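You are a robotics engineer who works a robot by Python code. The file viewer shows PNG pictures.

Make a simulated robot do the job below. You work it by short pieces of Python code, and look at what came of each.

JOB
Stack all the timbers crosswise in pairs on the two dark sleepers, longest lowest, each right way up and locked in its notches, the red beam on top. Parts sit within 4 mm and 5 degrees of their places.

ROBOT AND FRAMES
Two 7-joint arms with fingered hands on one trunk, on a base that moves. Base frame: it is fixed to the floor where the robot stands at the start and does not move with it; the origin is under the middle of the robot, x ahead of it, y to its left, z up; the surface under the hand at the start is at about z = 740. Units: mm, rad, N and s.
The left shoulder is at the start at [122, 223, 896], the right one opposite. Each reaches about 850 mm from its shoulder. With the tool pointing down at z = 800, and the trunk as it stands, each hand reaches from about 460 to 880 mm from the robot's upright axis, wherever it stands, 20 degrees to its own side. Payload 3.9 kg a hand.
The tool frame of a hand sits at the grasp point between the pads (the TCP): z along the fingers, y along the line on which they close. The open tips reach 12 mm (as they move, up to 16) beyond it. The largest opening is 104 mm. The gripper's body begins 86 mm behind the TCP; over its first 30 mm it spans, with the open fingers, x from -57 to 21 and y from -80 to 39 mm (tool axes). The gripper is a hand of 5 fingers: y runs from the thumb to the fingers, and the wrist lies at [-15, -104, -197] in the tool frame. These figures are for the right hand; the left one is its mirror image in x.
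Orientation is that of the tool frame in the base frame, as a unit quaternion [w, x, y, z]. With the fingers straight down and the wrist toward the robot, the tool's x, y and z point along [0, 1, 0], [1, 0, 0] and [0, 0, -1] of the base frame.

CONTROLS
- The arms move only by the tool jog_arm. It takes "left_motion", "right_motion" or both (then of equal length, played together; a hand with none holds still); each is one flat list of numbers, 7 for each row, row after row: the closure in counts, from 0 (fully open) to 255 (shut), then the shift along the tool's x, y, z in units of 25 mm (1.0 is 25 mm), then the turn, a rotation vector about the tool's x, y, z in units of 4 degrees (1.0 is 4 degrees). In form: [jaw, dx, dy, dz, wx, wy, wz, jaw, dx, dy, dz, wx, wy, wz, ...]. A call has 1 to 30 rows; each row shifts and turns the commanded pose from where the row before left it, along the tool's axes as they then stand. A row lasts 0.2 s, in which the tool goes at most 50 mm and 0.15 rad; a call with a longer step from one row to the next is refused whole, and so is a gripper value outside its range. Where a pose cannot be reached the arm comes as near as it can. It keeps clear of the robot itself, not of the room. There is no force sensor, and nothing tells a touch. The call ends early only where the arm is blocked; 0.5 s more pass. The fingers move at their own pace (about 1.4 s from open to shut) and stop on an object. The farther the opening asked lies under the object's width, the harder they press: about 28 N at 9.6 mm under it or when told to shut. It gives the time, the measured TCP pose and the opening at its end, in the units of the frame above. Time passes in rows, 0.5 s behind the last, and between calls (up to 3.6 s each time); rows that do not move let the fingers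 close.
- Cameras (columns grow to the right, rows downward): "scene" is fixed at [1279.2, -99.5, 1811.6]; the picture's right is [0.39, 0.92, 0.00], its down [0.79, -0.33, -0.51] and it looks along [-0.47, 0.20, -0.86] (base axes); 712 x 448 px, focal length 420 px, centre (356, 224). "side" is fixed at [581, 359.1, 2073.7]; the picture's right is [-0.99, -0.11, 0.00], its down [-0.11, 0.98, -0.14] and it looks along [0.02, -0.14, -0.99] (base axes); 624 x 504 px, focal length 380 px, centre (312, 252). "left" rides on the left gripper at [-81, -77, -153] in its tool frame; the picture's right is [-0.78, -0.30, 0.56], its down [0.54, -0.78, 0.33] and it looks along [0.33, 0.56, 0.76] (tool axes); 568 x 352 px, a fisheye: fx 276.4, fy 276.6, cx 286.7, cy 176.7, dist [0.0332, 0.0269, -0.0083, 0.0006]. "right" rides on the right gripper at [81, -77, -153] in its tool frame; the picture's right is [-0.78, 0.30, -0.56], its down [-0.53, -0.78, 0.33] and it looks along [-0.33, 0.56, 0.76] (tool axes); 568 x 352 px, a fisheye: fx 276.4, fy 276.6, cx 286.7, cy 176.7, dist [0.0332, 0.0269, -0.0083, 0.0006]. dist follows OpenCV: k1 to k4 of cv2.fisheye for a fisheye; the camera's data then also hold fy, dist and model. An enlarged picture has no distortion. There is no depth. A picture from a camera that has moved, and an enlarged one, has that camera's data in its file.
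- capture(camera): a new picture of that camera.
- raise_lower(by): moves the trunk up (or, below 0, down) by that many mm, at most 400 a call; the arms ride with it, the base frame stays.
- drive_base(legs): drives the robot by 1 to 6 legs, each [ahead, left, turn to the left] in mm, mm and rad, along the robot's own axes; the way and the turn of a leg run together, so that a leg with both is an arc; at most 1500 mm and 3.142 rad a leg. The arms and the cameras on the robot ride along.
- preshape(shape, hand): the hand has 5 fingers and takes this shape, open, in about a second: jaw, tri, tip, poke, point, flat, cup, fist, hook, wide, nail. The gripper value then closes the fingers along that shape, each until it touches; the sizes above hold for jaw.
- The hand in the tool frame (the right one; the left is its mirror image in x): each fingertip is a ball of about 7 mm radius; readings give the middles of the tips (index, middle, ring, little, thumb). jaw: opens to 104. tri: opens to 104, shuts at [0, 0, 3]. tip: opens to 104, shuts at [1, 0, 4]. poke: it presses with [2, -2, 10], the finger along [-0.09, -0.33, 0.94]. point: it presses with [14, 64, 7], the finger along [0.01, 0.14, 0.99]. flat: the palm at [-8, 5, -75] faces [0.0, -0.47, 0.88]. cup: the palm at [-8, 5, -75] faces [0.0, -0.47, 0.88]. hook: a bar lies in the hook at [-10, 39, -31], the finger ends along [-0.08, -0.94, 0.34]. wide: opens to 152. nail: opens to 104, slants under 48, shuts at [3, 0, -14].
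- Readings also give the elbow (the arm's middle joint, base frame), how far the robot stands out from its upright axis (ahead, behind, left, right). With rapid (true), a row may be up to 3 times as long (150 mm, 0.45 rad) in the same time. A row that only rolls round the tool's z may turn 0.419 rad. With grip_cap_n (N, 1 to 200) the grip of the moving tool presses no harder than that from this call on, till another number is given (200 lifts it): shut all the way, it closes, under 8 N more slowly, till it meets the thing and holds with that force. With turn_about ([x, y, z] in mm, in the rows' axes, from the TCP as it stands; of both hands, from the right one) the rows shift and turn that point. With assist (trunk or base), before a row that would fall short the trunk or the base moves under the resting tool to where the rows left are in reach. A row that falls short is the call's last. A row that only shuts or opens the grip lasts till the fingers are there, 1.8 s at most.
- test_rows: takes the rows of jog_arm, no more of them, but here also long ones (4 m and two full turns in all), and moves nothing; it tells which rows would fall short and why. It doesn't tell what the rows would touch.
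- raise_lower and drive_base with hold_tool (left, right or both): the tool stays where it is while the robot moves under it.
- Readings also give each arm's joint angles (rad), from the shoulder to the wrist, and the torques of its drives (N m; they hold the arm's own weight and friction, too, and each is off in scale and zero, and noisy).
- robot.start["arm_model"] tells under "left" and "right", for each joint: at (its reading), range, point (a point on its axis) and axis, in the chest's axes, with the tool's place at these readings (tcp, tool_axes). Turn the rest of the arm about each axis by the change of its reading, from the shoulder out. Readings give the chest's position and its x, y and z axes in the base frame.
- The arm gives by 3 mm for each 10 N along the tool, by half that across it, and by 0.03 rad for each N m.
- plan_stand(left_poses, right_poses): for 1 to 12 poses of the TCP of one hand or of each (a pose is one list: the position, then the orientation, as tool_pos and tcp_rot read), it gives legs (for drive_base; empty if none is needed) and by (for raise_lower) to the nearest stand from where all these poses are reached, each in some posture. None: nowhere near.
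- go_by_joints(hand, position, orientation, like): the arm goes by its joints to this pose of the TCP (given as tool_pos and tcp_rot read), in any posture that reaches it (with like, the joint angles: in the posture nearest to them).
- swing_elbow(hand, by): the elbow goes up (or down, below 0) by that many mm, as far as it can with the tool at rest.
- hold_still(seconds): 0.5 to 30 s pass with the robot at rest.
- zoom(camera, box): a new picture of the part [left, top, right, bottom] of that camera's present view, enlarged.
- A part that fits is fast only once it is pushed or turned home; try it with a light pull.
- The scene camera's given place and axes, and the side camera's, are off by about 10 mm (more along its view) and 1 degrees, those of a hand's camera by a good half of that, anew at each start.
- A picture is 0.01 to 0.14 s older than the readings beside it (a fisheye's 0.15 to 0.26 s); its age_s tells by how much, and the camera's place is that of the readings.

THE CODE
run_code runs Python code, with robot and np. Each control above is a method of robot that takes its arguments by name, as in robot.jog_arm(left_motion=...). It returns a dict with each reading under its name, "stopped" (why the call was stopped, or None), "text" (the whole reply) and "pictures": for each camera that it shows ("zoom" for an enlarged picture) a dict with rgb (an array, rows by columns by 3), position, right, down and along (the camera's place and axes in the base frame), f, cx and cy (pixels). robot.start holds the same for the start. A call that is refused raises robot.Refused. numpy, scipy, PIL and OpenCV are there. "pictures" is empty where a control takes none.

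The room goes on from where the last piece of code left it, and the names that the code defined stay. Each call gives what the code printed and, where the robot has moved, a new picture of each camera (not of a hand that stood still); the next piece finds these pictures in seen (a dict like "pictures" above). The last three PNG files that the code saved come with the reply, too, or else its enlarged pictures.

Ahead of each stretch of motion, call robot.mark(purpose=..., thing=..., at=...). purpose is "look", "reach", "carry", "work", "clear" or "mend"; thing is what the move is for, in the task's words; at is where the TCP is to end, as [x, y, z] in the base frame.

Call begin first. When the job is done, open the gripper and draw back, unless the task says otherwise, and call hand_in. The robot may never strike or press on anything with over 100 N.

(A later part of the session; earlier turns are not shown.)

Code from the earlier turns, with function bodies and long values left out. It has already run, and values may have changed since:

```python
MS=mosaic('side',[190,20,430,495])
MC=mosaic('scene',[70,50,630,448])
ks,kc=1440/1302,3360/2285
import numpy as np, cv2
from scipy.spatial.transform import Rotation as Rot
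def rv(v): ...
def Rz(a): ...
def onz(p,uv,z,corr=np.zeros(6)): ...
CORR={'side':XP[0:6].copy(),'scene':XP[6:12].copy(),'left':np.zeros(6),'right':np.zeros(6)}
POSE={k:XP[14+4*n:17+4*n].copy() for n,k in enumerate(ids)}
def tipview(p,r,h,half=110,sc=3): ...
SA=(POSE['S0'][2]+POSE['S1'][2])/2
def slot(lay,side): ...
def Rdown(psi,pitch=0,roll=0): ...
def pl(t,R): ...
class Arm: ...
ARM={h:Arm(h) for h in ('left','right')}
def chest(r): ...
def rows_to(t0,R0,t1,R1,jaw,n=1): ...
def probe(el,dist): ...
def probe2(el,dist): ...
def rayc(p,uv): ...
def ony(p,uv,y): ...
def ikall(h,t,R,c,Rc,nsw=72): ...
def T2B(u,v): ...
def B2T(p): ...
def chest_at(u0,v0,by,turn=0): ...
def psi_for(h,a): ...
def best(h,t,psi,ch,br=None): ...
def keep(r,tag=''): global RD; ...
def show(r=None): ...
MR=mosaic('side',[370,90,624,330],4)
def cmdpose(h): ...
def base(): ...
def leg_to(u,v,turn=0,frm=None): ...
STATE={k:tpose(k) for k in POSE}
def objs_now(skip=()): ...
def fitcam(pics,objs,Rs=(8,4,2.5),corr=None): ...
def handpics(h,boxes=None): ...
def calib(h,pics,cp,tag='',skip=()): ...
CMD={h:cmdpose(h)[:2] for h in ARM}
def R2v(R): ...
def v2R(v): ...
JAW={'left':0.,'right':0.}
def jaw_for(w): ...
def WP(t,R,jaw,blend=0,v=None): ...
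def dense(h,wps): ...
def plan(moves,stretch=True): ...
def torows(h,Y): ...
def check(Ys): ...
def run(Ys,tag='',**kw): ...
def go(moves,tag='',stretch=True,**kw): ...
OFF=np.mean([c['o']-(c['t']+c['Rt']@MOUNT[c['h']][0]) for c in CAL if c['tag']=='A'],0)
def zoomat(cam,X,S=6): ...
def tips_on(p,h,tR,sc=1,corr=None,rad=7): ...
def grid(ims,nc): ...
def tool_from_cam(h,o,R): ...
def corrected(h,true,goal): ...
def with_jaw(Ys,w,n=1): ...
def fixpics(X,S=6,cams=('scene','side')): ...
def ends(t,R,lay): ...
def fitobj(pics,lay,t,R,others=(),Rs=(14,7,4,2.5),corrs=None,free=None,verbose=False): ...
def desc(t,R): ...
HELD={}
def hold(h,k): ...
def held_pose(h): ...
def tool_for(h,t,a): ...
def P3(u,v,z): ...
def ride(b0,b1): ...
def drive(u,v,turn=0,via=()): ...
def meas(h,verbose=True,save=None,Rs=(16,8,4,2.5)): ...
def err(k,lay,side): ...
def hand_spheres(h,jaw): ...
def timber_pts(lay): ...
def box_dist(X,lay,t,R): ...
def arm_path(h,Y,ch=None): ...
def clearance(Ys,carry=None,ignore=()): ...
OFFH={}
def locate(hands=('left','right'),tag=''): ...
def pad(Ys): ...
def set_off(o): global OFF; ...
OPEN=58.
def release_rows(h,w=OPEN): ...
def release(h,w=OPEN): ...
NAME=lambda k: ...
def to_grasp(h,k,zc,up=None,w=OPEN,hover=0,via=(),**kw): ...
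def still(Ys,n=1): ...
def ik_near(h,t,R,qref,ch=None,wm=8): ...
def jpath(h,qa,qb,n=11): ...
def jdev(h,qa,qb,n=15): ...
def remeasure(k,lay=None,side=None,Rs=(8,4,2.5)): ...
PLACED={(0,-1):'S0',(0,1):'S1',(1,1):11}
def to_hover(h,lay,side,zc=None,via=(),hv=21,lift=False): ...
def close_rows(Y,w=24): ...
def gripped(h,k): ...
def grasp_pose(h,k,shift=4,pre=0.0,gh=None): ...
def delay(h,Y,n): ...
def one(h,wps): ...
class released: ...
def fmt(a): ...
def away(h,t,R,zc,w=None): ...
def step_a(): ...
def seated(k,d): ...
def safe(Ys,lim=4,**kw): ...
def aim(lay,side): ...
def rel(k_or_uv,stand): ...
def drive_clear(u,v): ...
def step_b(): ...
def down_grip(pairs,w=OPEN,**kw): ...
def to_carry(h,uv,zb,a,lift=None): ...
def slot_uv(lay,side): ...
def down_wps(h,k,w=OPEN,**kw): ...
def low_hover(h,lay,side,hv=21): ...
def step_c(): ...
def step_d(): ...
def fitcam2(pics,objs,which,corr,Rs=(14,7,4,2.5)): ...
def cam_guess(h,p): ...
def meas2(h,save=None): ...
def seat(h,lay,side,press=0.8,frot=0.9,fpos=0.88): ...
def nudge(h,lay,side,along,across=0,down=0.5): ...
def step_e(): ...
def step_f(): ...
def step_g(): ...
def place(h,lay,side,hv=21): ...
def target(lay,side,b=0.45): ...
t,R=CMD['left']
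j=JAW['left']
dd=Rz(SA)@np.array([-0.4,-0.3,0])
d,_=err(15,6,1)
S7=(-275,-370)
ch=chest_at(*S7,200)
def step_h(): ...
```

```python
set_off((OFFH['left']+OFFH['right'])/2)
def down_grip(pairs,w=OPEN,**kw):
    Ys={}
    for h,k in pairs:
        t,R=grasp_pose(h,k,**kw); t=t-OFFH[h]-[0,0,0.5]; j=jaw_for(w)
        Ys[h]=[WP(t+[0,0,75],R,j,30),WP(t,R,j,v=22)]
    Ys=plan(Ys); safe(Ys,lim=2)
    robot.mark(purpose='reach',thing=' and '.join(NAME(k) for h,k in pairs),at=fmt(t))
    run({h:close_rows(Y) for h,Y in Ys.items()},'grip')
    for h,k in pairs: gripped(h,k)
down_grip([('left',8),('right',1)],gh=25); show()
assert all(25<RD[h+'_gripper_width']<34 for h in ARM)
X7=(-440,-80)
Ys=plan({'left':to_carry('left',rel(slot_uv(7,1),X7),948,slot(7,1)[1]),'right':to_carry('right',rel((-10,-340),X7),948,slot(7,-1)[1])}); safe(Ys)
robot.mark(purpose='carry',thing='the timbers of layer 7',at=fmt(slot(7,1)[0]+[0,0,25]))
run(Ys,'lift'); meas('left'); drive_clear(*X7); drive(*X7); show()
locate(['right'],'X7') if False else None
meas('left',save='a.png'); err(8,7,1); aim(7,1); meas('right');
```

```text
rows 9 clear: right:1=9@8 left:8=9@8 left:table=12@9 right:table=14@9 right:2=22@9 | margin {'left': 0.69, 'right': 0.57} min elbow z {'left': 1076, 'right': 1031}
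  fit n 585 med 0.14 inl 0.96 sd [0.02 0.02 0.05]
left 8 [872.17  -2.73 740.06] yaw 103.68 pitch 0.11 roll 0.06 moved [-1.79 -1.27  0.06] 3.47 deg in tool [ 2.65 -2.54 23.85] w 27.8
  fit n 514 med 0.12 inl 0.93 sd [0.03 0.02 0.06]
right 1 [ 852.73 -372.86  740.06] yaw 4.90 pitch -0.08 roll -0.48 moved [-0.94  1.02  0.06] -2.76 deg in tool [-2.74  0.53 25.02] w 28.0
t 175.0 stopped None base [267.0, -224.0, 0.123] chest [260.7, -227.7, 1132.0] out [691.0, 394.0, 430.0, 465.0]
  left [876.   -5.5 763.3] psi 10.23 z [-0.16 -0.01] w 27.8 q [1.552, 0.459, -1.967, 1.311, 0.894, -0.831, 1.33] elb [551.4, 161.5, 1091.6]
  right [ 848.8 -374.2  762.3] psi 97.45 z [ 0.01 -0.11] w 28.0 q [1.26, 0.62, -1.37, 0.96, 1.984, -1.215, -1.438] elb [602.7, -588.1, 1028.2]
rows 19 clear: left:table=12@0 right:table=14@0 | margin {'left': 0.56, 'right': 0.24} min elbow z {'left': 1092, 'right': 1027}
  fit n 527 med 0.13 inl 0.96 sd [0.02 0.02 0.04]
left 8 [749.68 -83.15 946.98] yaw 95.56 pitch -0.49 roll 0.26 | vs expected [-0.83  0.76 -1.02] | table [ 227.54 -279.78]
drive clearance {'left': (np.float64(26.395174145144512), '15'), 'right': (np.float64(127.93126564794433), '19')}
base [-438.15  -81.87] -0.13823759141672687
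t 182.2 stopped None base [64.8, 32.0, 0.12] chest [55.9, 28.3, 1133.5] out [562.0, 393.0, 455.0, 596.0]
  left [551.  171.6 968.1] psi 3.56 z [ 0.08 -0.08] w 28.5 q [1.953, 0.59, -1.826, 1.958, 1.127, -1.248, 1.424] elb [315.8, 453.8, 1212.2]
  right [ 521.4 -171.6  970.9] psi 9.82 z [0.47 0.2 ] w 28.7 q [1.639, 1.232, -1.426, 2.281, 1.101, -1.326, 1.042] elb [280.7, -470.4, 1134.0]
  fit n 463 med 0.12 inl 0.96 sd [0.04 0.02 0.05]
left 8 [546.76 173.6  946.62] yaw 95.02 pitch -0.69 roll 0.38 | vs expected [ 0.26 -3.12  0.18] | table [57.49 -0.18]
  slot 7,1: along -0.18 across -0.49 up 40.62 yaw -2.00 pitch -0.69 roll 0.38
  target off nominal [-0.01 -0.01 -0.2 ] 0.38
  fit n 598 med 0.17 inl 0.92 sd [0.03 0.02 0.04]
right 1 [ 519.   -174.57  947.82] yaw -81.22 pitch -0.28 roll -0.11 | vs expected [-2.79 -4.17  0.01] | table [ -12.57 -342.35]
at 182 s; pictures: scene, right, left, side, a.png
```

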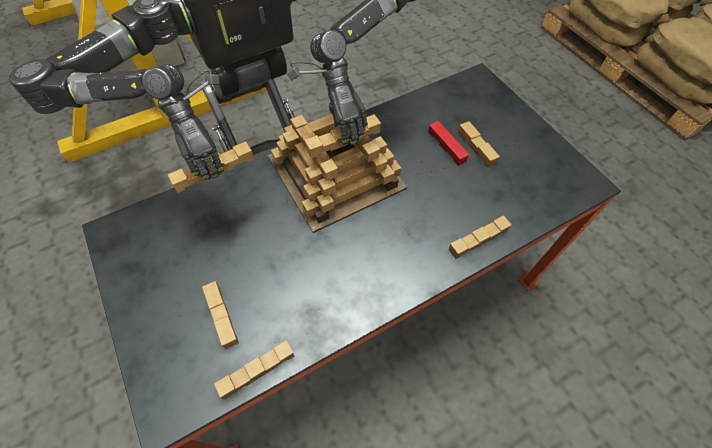

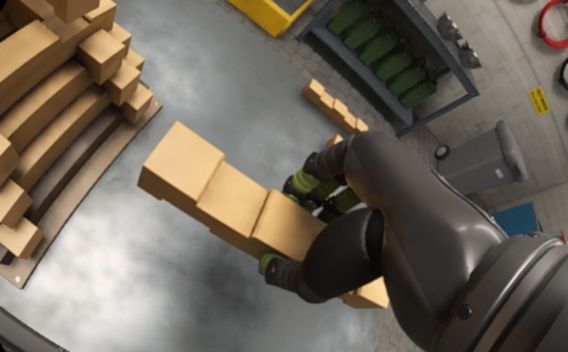

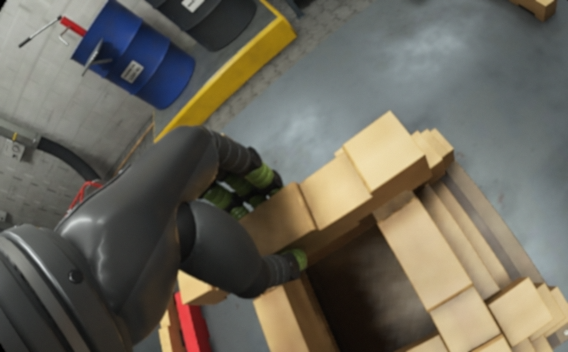

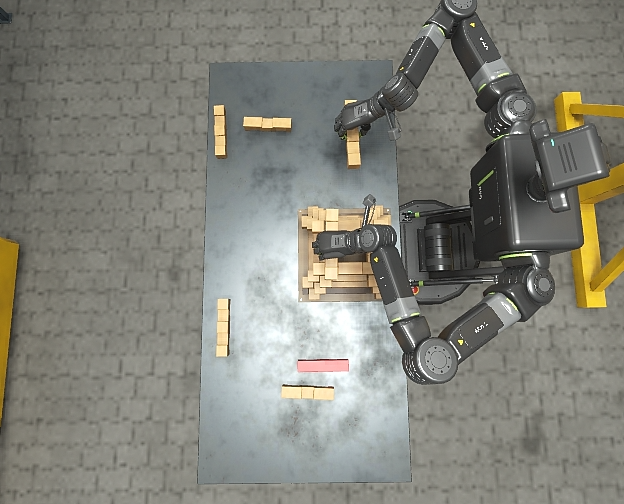

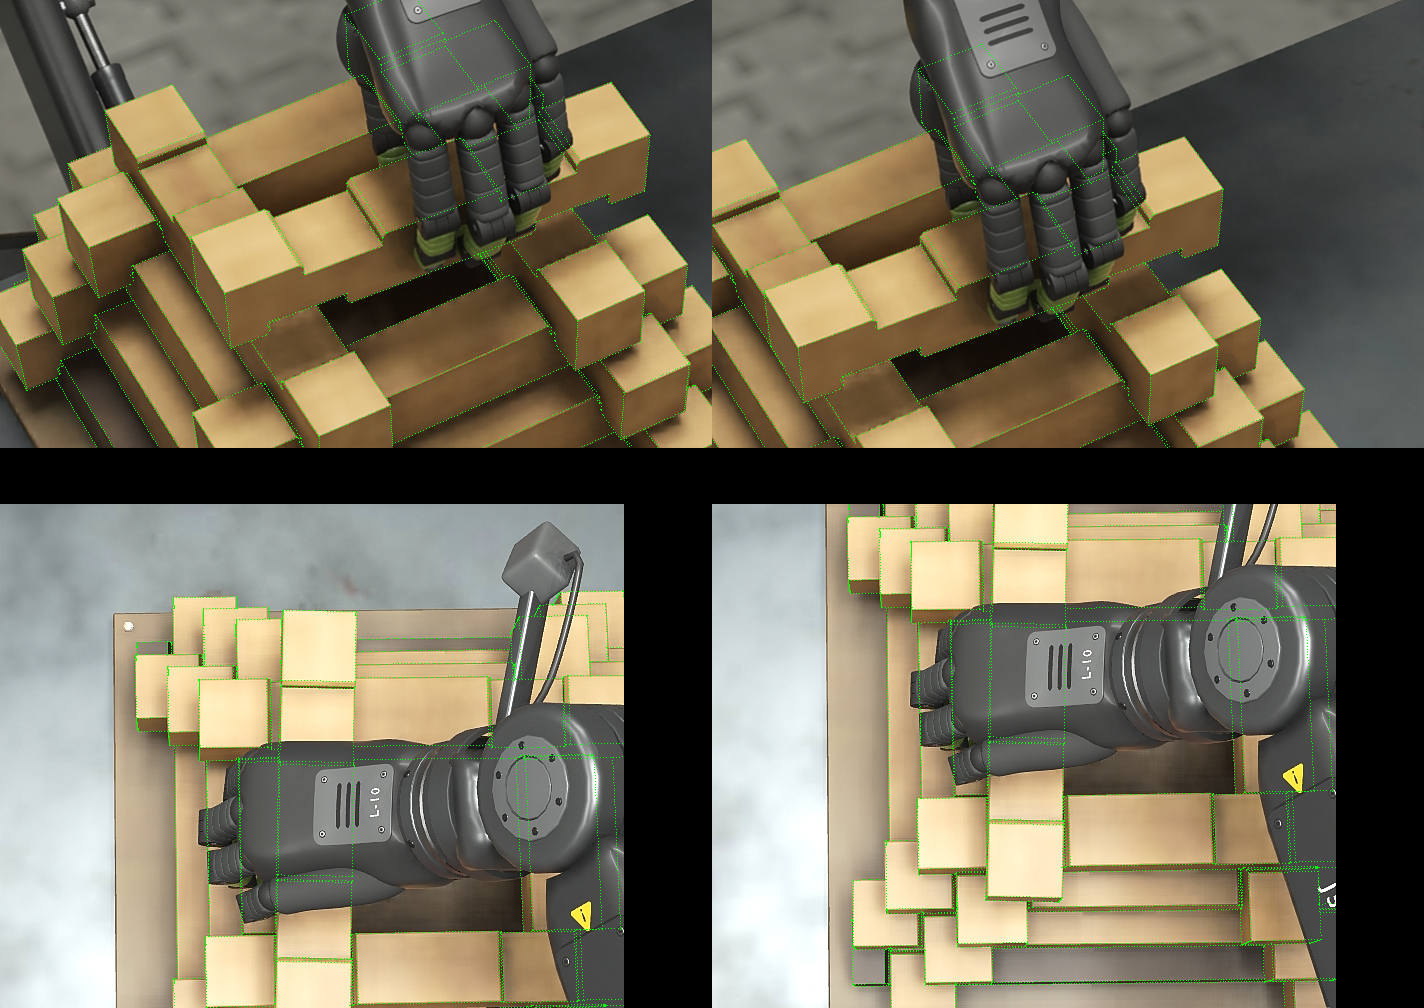

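```python
set_off(OFF+[-0.8,-3.3,0]); d=place('left',7,1); show()
```

```text
rows 4 clear: left-load:9=7@3 left-load:15=7@3 | margin {'left': 0.55} min elbow z {'left': 1197}
  fit n 460 med 0.14 inl 0.95 sd [0.05 0.02 0.06]
left 8 [544.46 175.28 928.08] yaw 97.15 pitch -0.23 roll 0.05 | vs expected [-1.81  1.58  1.28] | table [55.41  1.78]
  slot 7,1: along 1.78 across 1.59 up 22.08 yaw 0.13 pitch -0.23 roll 0.05
  target off nominal [-0.01 -0.01 -0.2 ] 0.38
rows 4
  fit n 448 med 0.14 inl 0.94 sd [0.04 0.02 0.05]
left 8 [546.37 173.49 906.04] yaw 97.62 pitch 0.09 roll 0.45 | vs expected [ 0.1  -0.21  1.04] | table [57.09 -0.24]
  slot 7,1: along -0.24 across -0.09 up 0.04 yaw 0.60 pitch 0.09 roll 0.45
seated True
t 184.4 stopped None base [64.7, 32.3, 0.12] chest [54.0, 30.0, 1133.9] out [561.0, 394.0, 447.0, 594.0]
  left [551.2 171.  927.8] psi 6.00 z [0.43 1.  ] w 28.9 q [1.871, 0.552, -1.866, 1.953, 1.012, -1.264, 1.529] elb [329.9, 445.7, 1192.5]
  right [ 519.7 -168.3  972.2] psi 9.82 z [0.56 0.13] w 28.7 q [1.639, 1.232, -1.426, 2.281, 1.101, -1.326, 1.042] elb [280.7, -470.4, 1134.0]
at 184 s; pictures: scene, left, side, 979_zoom.png, 980_zoom.png, 981_zoom.png
```

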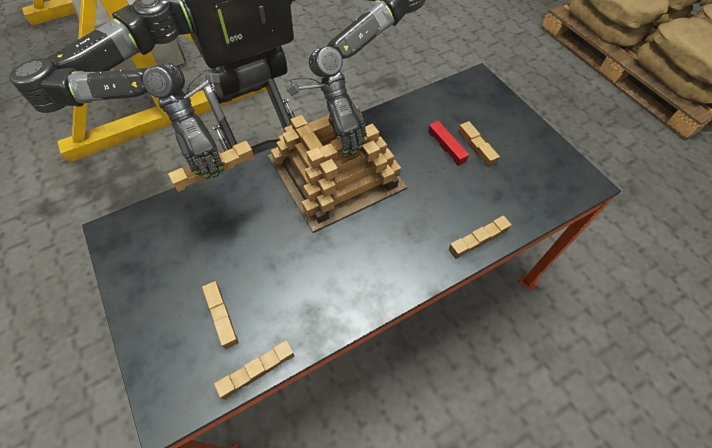

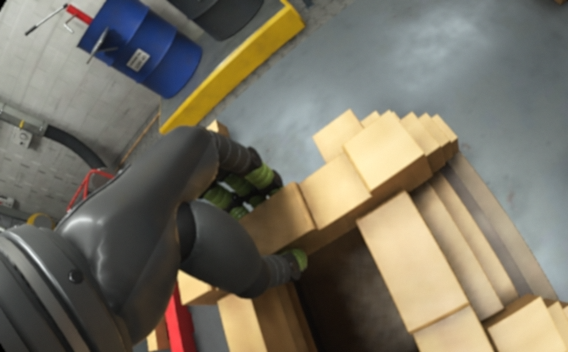

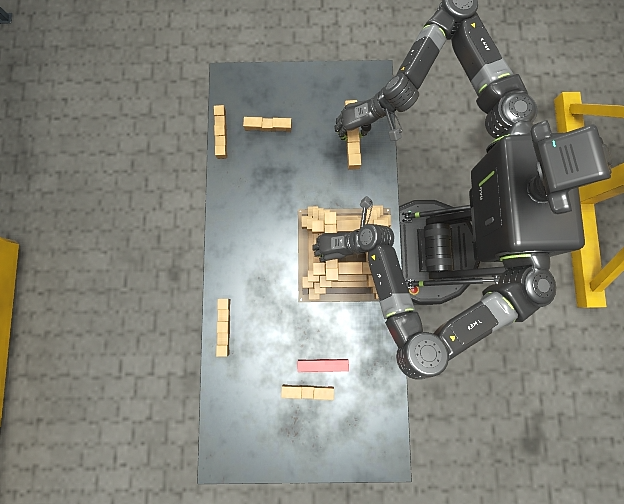

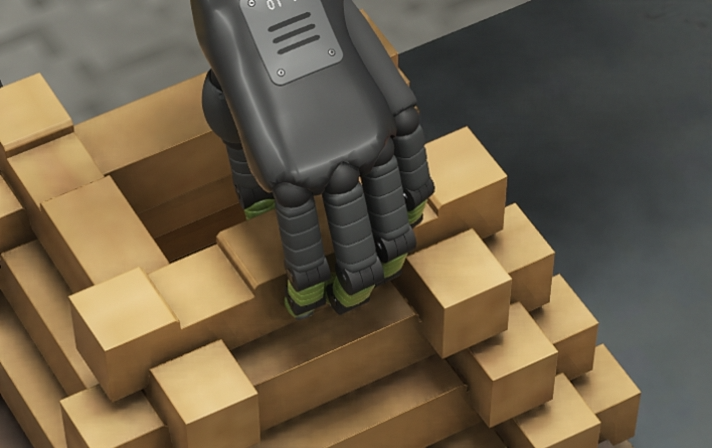

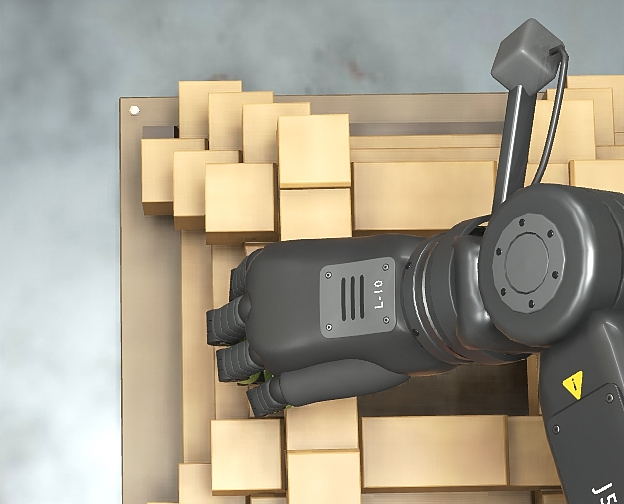

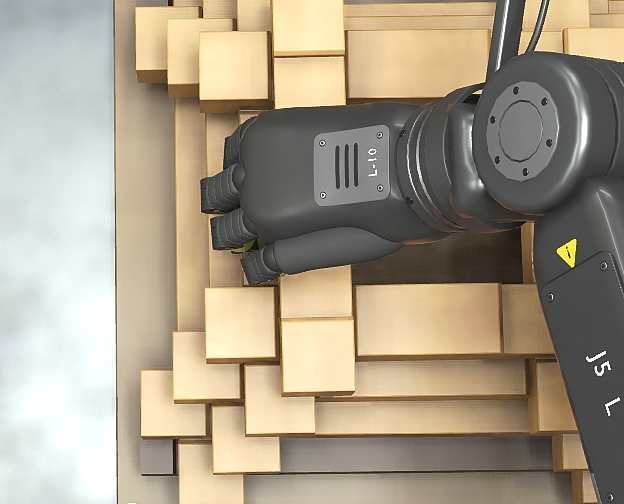

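```python
S8=(-250,-120)
def step_i():
    YL=one('left',away('left',P3(*rel(12,S8),995),grasp_pose('left',12)[1],995)); YR=one('right',to_hover('right',7,-1,zc=978,hv=22))
    return still(pad({'left':YL,'right':delay('right',YR,4)}))
with released('left'): safe(step_i())
release('left'); robot.mark(purpose='carry',thing=NAME(1),at=fmt(slot(7,-1)[0]+[0,0,25]))
run(step_i(),'hover'); show(); remeasure(8,side=1); meas('right',save='a.png'); err(1,7,-1); aim(7,-1); print(target.info)
```

```text
rows 18 clear: left:8=6@0 right-load:9=8@17 right-load:15=8@17 left:15=18@0 left:6=19@0 | margin {'left': 0.48, 'right': 0.2} min elbow z {'left': 1189, 'right': 1100}
right right hand would fall short: row 14, 15 (row 14: the arm would meet the other arm; short by 12.0 mm and 0.0 rad; another posture of the arm reaches the last pose; with assist the robot looks for a place from which the rows are in reach)
Traceback (most recent call last):
  File "code76", line 5, in <module>
    with released('left'): safe(step_i())
                           ~~~~^^^^^^^^^^
  File "code47", line 4, in safe
    w=clearance(Ys,**kw); assert check(Ys),'reach'; assert min(v[0] for v in w.values())>lim,'clearance'
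                                 ~~~~~^^^^
AssertionError: reach
at 184 s; pictures: scene, side
```

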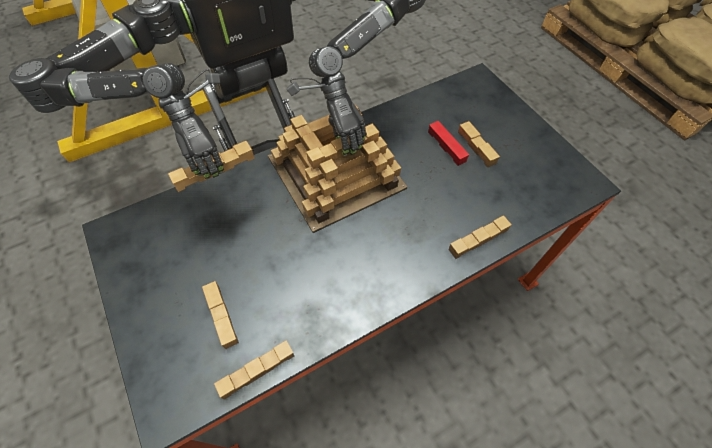

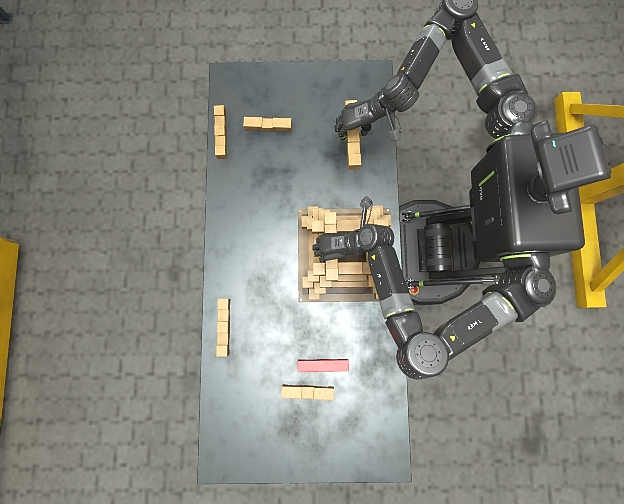

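```python
def check(Ys):
    tx=robot.test_rows(**{h+'_motion':torows(h,Y[:30]) for h,Y in pad(Ys).items()})['text']
    ok='every row is in reach' in tx and 'fall short' not in tx
    if not ok: print(tx[:700])
    return ok
with released('left'): safe(step_i())
release('left'); robot.mark(purpose='carry',thing=NAME(1),at=fmt(slot(7,-1)[0]+[0,0,25]))
run(step_i(),'hover'); show(); remeasure(8,side=1); meas('right',save='a.png'); err(1,7,-1); aim(7,-1); print(target.info)
```

```text
rows 18 clear: left:8=6@0 right-load:9=8@17 right-load:15=8@17 left:15=18@0 left:6=19@0 | margin {'left': 0.48, 'right': 0.2} min elbow z {'left': 1189, 'right': 1100}
t 190.5 stopped None base [64.7, 32.3, 0.12] chest [57.0, 33.1, 1132.1] out [741.0, 394.0, 515.0, 283.0]
  left [686.3 476.4 994. ] psi 7.13 z [-0.01  0.16] w 58.0 q [1.871, 0.798, -1.772, 1.091, 1.52, -0.99, 0.34] elb [277.7, 503.7, 1181.8]
  right [433.8 166.2 951.1] psi 8.35 z [ 0.84 -0.43] w 28.7 q [1.731, 0.054, -1.578, 1.967, 1.016, -1.742, 1.84] elb [445.6, -144.8, 1157.8]
8 moved [ 0.04 -0.01  0.02] 0.09 deg n 579 inl 0.99
  slot 7,1: along -0.25 across -0.12 up 0.06 yaw 0.58 pitch 0.07 roll 0.36
  fit n 584 med 0.24 inl 0.90 sd [0.04 0.02 0.05]
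right 1 [430.25 162.14 928.92] yaw -82.58 pitch -0.01 roll -0.01 | vs expected [-2.87  2.34  1.12] | table [-59.55   2.67]
  slot 7,-1: along 2.67 across 2.55 up 22.92 yaw 0.41 pitch 0.01 roll 0.01
  target off nominal [-0.   -0.01 -0.2 ] 0.38
(array([-0.32, -0.1 ]), array([-0.9 ,  0.87]))
at 190 s; pictures: scene, right, left, side, a.png
```

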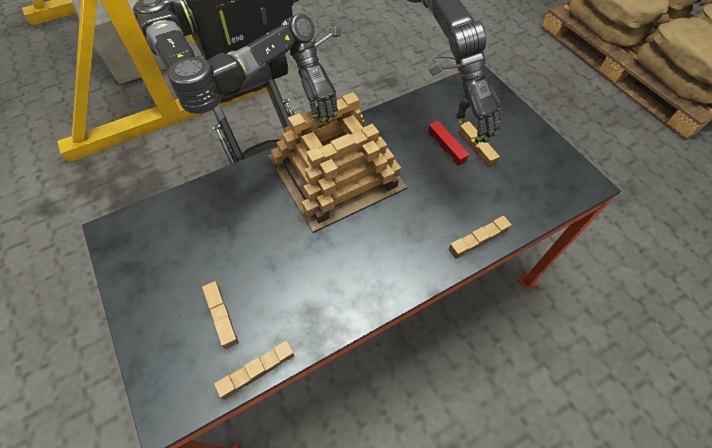

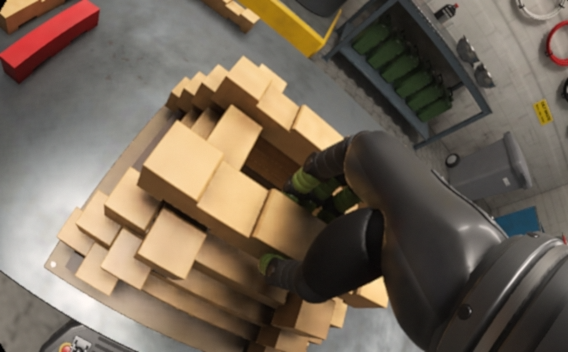

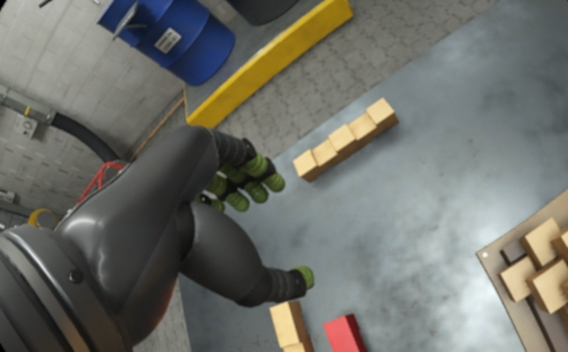

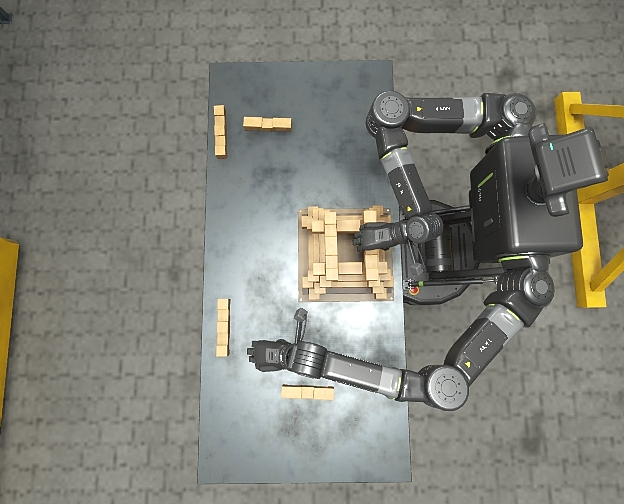

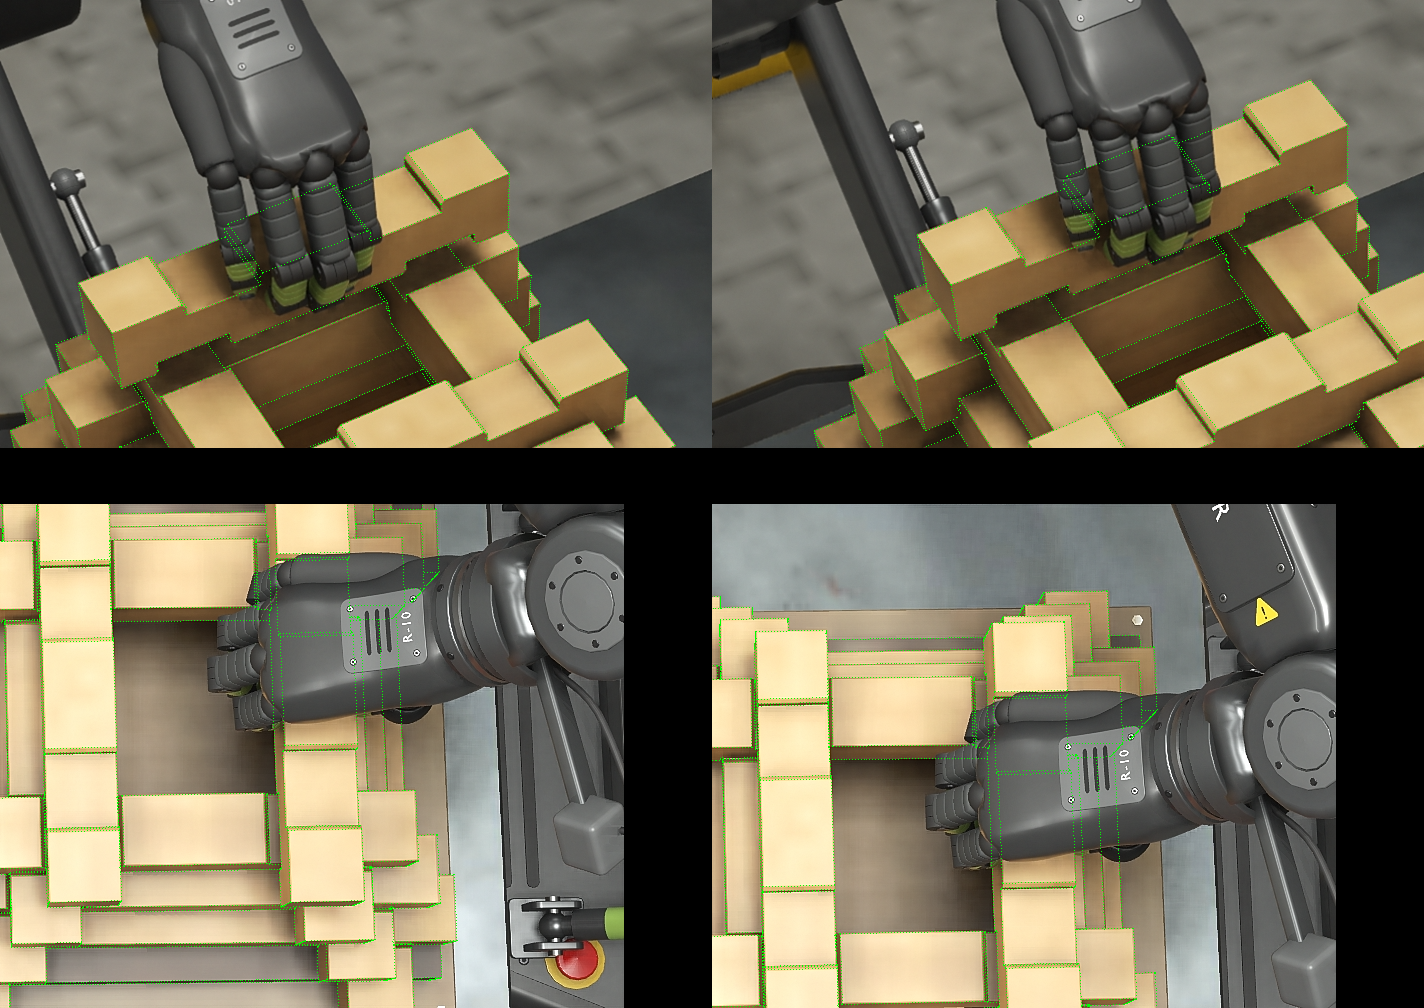

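```python
def seat(h,lay,side,press=0.8,frot=0.8,fpos=0.9):
    k=HELD[h][0]; ts,a=target(lay,side); up=STATE[k][0][2]-ts[2]; ts=ts.copy(); ts[:2]=STATE[k][0][:2]+fpos*(ts[:2]-STATE[k][0][:2])
    t,R=tool_for(h,ts,a); j=JAW[h]; R=rv(frot*Rot.from_matrix(R@CMD[h][1].T).as_rotvec())@CMD[h][1]
    t=ts-OFF-R@HELD[h][1]
    go({h:[WP(t+[0,0,up-4],R,j,2,v=8),WP(t+[0,0,-press],R,j,v=6)]},'seat')
    r=meas(h,Rs=(8,4,2.5)); d,dy=err(k,lay,side); PLACED[(lay,side)]=k; return d
d=place('right',7,-1,hv=16.5); show()
```

```text
rows 3 clear: right-load:9=2@2 right-load:15=2@2 right-load:19=24@2 | margin {'right': 0.27} min elbow z {'right': 1150}
  fit n 580 med 0.27 inl 0.92 sd [0.04 0.02 0.05]
right 1 [433.18 159.21 921.83] yaw -82.61 pitch 0.05 roll -0.02 | vs expected [ 0.07 -0.58 -0.47] | table [-56.99  -0.59]
  slot 7,-1: along -0.59 across -0.01 up 15.83 yaw 0.38 pitch -0.05 roll 0.02
  target off nominal [-0.   -0.01 -0.2 ] 0.38
rows 3
  fit n 559 med 0.23 inl 0.93 sd [0.03 0.03 0.05]
right 1 [433.52 159.69 906.01] yaw -82.65 pitch -0.02 roll -0.29 | vs expected [ 0.39 -0.05  1.01] | table [-56.61  -0.16]
  slot 7,-1: along -0.16 across -0.39 up 0.01 yaw 0.34 pitch 0.02 roll 0.29
seated True
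t 192.1 stopped None base [64.7, 32.3, 0.12] chest [57.0, 33.2, 1132.1] out [741.0, 394.0, 515.0, 285.0]
  left [686.3 476.3 993.9] psi 6.97 z [0.08 0.09] w 58.0 q [1.871, 0.798, -1.772, 1.091, 1.522, -0.99, 0.34] elb [277.7, 503.7, 1181.8]
  right [437.2 163.4 928.3] psi 8.35 z [ 0.84 -0.43] w 28.9 q [1.691, 0.063, -1.62, 1.97, 0.963, -1.716, 1.85] elb [447.7, -147.1, 1146.2]
at 192 s; pictures: scene, right, side, 1007_zoom.png, 1008_zoom.png, 1009_zoom.png
```

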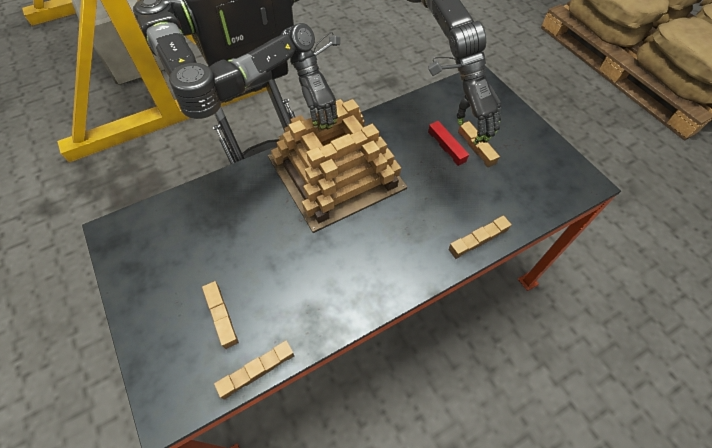

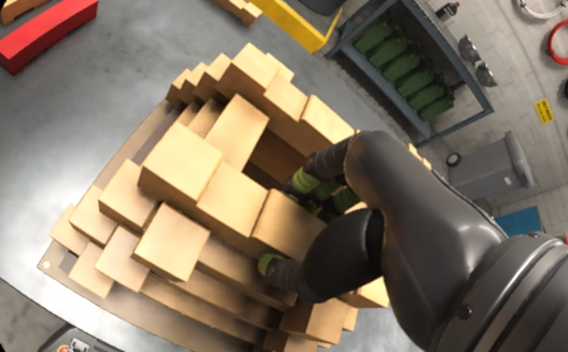

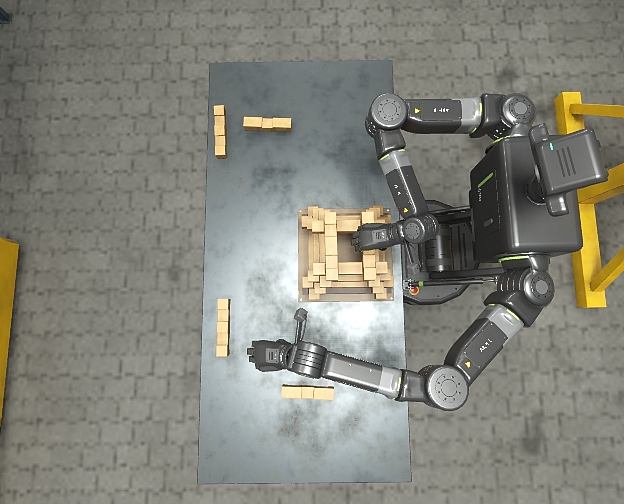

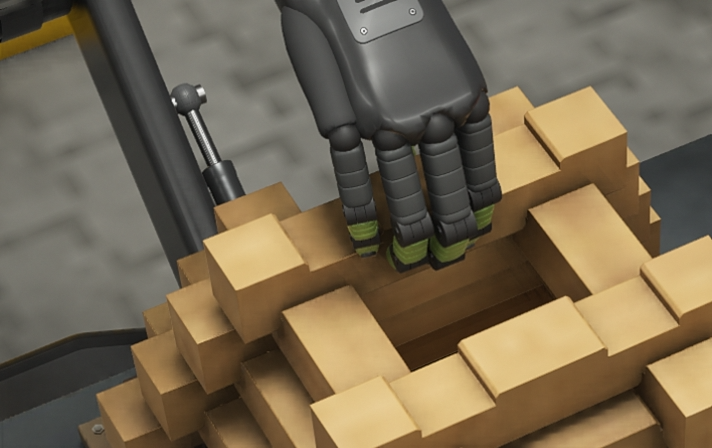

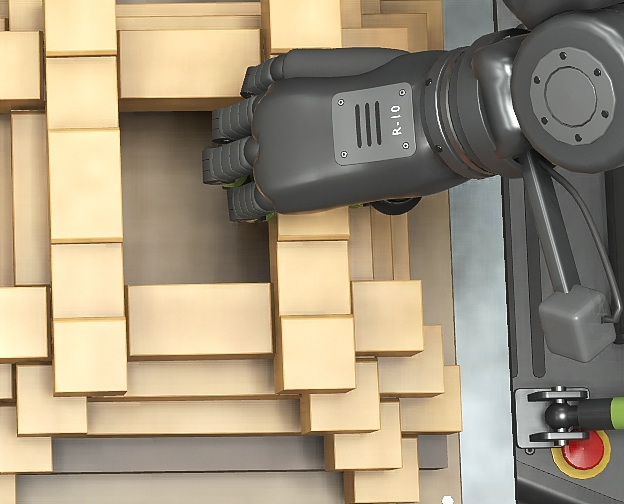

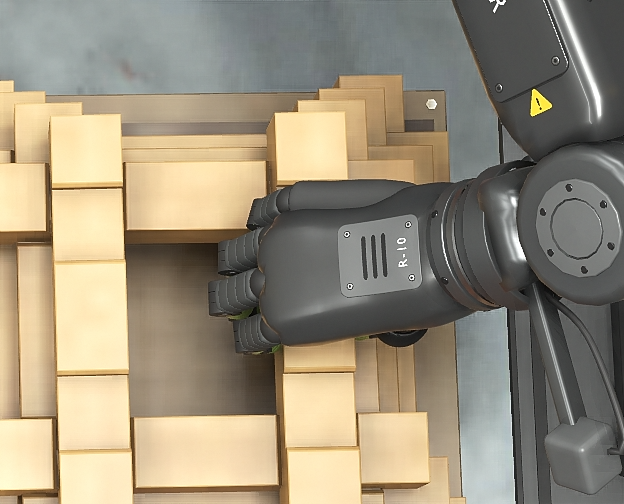

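```python
def step_j(): return plan({'right':away('right',P3(*rel(4,S8),965),grasp_pose('right',4)[1],1000)})
with released('right'): safe(step_j())
release('right'); run(step_j(),'away'); remeasure(1,side=-1)
drive_clear(*S8); robot.mark(purpose='reach',thing='the timbers of layer 8',at=fmt(grasp_pose('right',4)[0]))
drive(*S8); show(); locate(tag='S8')
```

```text
rows 17 clear: right:1=6@0 right:9=16@0 right:19=19@0 | margin {'right': 0.3} min elbow z {'right': 1145}
1 moved [-0.32 -0.31  0.05] 0.15 deg n 778 inl 0.93
  slot 7,-1: along -0.42 across -0.04 up 0.06 yaw 0.25 pitch 0.02 roll 0.42
drive clearance {'left': (np.float64(203.98033126397812), '6'), 'right': (np.float64(179.30494255644248), '4')}
base [-249.87 -119.74] -0.42471648898213793
t 200.2 stopped None base [256.3, 17.4, 0.115] chest [253.6, 18.1, 1131.9] out [770.0, 393.0, 513.0, 479.0]
  left [883.2 460.8 994.2] psi 6.89 z [-0.09  0.08] w 58.0 q [1.866, 0.799, -1.772, 1.089, 1.524, -0.984, 0.337] elb [474.8, 491.2, 1179.4]
  right [ 994.4 -234.   964.3] psi 9.98 z [-0.4  -0.12] w 57.9 q [1.658, 0.679, -1.466, 0.939, 1.37, -1.038, 0.232] elb [604.0, -357.5, 1134.6]
left n 136 e 0.05 true-cmd [-2.57  4.42  3.03] [-0.61  0.12 -0.08] true-reading [-3.71  4.62  2.95]
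right n 166 e 0.05 true-cmd [-2.38  0.84  2.74] [ 0.23 -0.07  0.03] true-reading [-3.67  1.95  2.94]
at 200 s; pictures: scene, right, left, side, 1034_zoom.png, 1035_zoom.png, 1036_zoom.png
```

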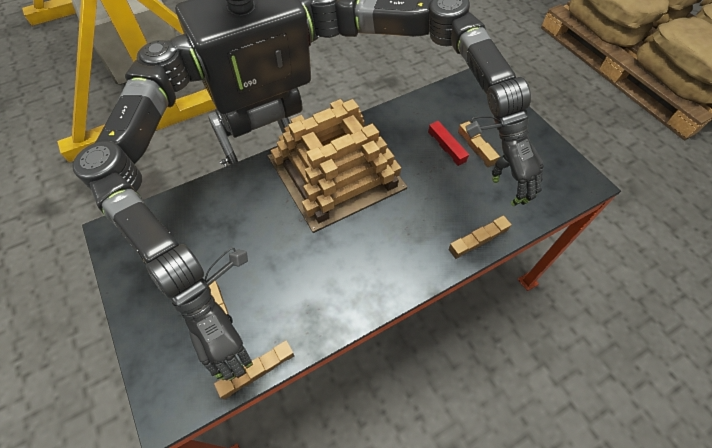

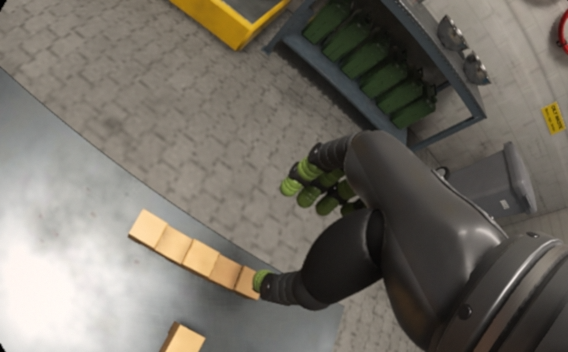

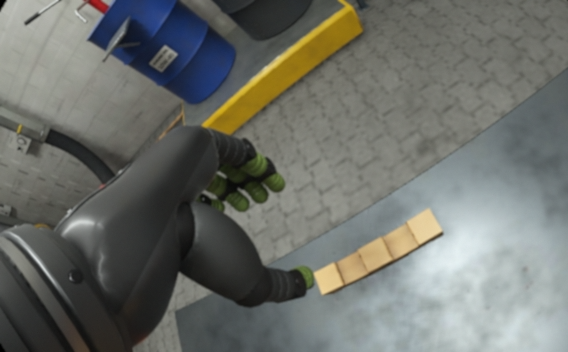

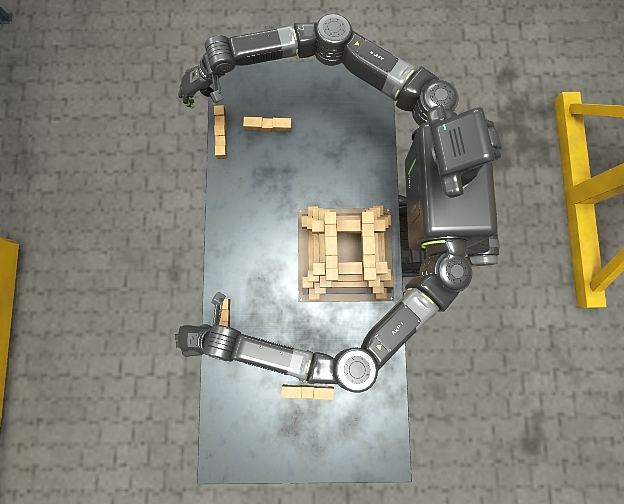

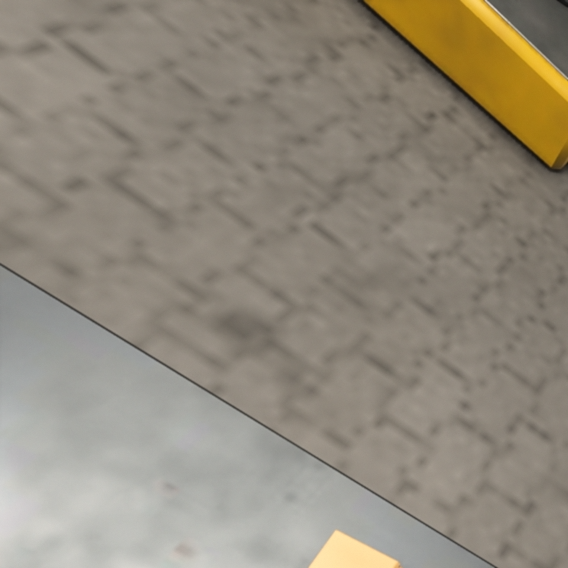

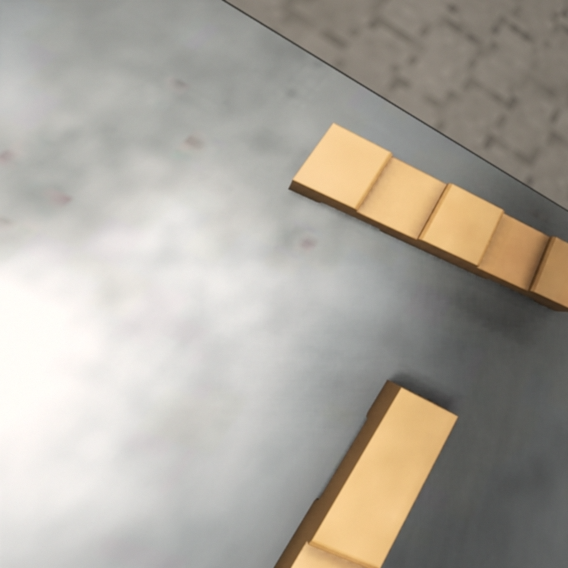

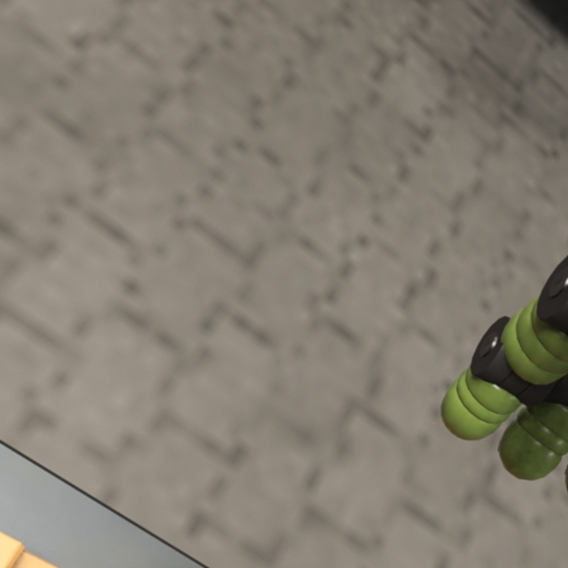

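```python
OFFH['left']=np.array([-2.5,1.8,2.5]); set_off((OFFH['left']+OFFH['right'])/2)
down_grip([('left',12),('right',4)],gh=25); show()
for S9 in((-305,-250),(-295,-200),(-320,-300)):
    ch=chest_at(*S9,200); print(S9)
    for h,sd in(('left',1),('right',-1)): t,a=slot(8,sd); print('  ',best(h,t+[0,0,60],psi_for(h,a),ch))
    q=POSE[2]; print('  ',best('right',[q[0],q[1],763],psi_for('right',q[2]),ch))
```

```text
rows 9 clear: right:4=8@8 left:12=8@8 right:table=13@9 left:table=13@9 | margin {'left': 0.81, 'right': 0.7} min elbow z {'left': 1057, 'right': 1035}
  fit n 248 med 0.14 inl 0.99 sd [0.03 0.04 0.1 ]
left 12 [875.99 462.19 740.37] yaw 99.16 pitch -0.15 roll 0.01 moved [-0.67  0.41  0.37] 2.14 deg in tool [ 4.97 -1.62 24.25] w 29.6
  fit n 231 med 0.17 inl 0.94 sd [0.03 0.04 0.12]
right 4 [ 989.04 -232.67  740.05] yaw 97.74 pitch -0.03 roll 0.62 moved [0.67 0.08 0.05] -2.27 deg in tool [-4.52 -0.35 24.33] w 28.6
t 204.4 stopped None base [256.2, 17.4, 0.115] chest [253.4, 18.2, 1135.3] out [758.0, 392.0, 491.0, 448.0]
  left [882.1 456.9 762.8] psi 6.97 z [0. 0.] w 29.6 q [1.454, 0.705, -1.836, 0.937, 1.415, -0.552, 0.417] elb [492.0, 469.1, 1074.8]
  right [ 990.9 -230.   761. ] psi 9.98 z [-0.31 -0.19] w 28.6 q [1.311, 0.574, -1.466, 0.749, 1.314, -0.677, 0.188] elb [604.0, -326.5, 1038.7]
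(-305, -250)
   m=0.39 q=[ 0.41  1.34 -0.    2.13  2.07 -1.58 -0.87] elb=[-227.  292. 1067.]
   m=0.24 q=[ 2.42 -0.16 -2.1   1.76 -0.47  0.33  2.75] elb=[ -36. -402. 1349.]
   m=0.80 q=[ 1.39  0.6  -1.69  0.83 -0.86  1.13  1.6 ] elb=[   1. -640. 1059.]
(-295, -200)
   m=0.27 q=[ 0.57  1.1  -0.06  2.24  1.95 -1.69 -0.62] elb=[-173.  315. 1011.]
   m=0.33 q=[ 2.52 -0.07 -2.18  1.94 -0.21  0.25  2.49] elb=[ -44. -382. 1374.]
   m=0.77 q=[ 1.41  0.67 -1.75  0.81 -0.78  1.17  1.49] elb=[  -1. -610. 1066.]
(-320, -300)
   m=0.51 q=[ 0.12  1.54  0.15  1.97  2.21 -1.49 -1.14] elb=[-266.  251. 1127.]
   m=0.14 q=[ 2.32 -0.26 -2.04  1.54 -0.59  0.44  2.84] elb=[ -37. -420. 1319.]
   m=0.74 q=[ 1.41  0.48 -1.74  0.77 -0.83  1.09  1.64] elb=[   4. -656. 1060.]
at 204 s; pictures: scene, right, left, side, 1041_zoom.png, 1042_zoom.png, 1043_zoom.png
```

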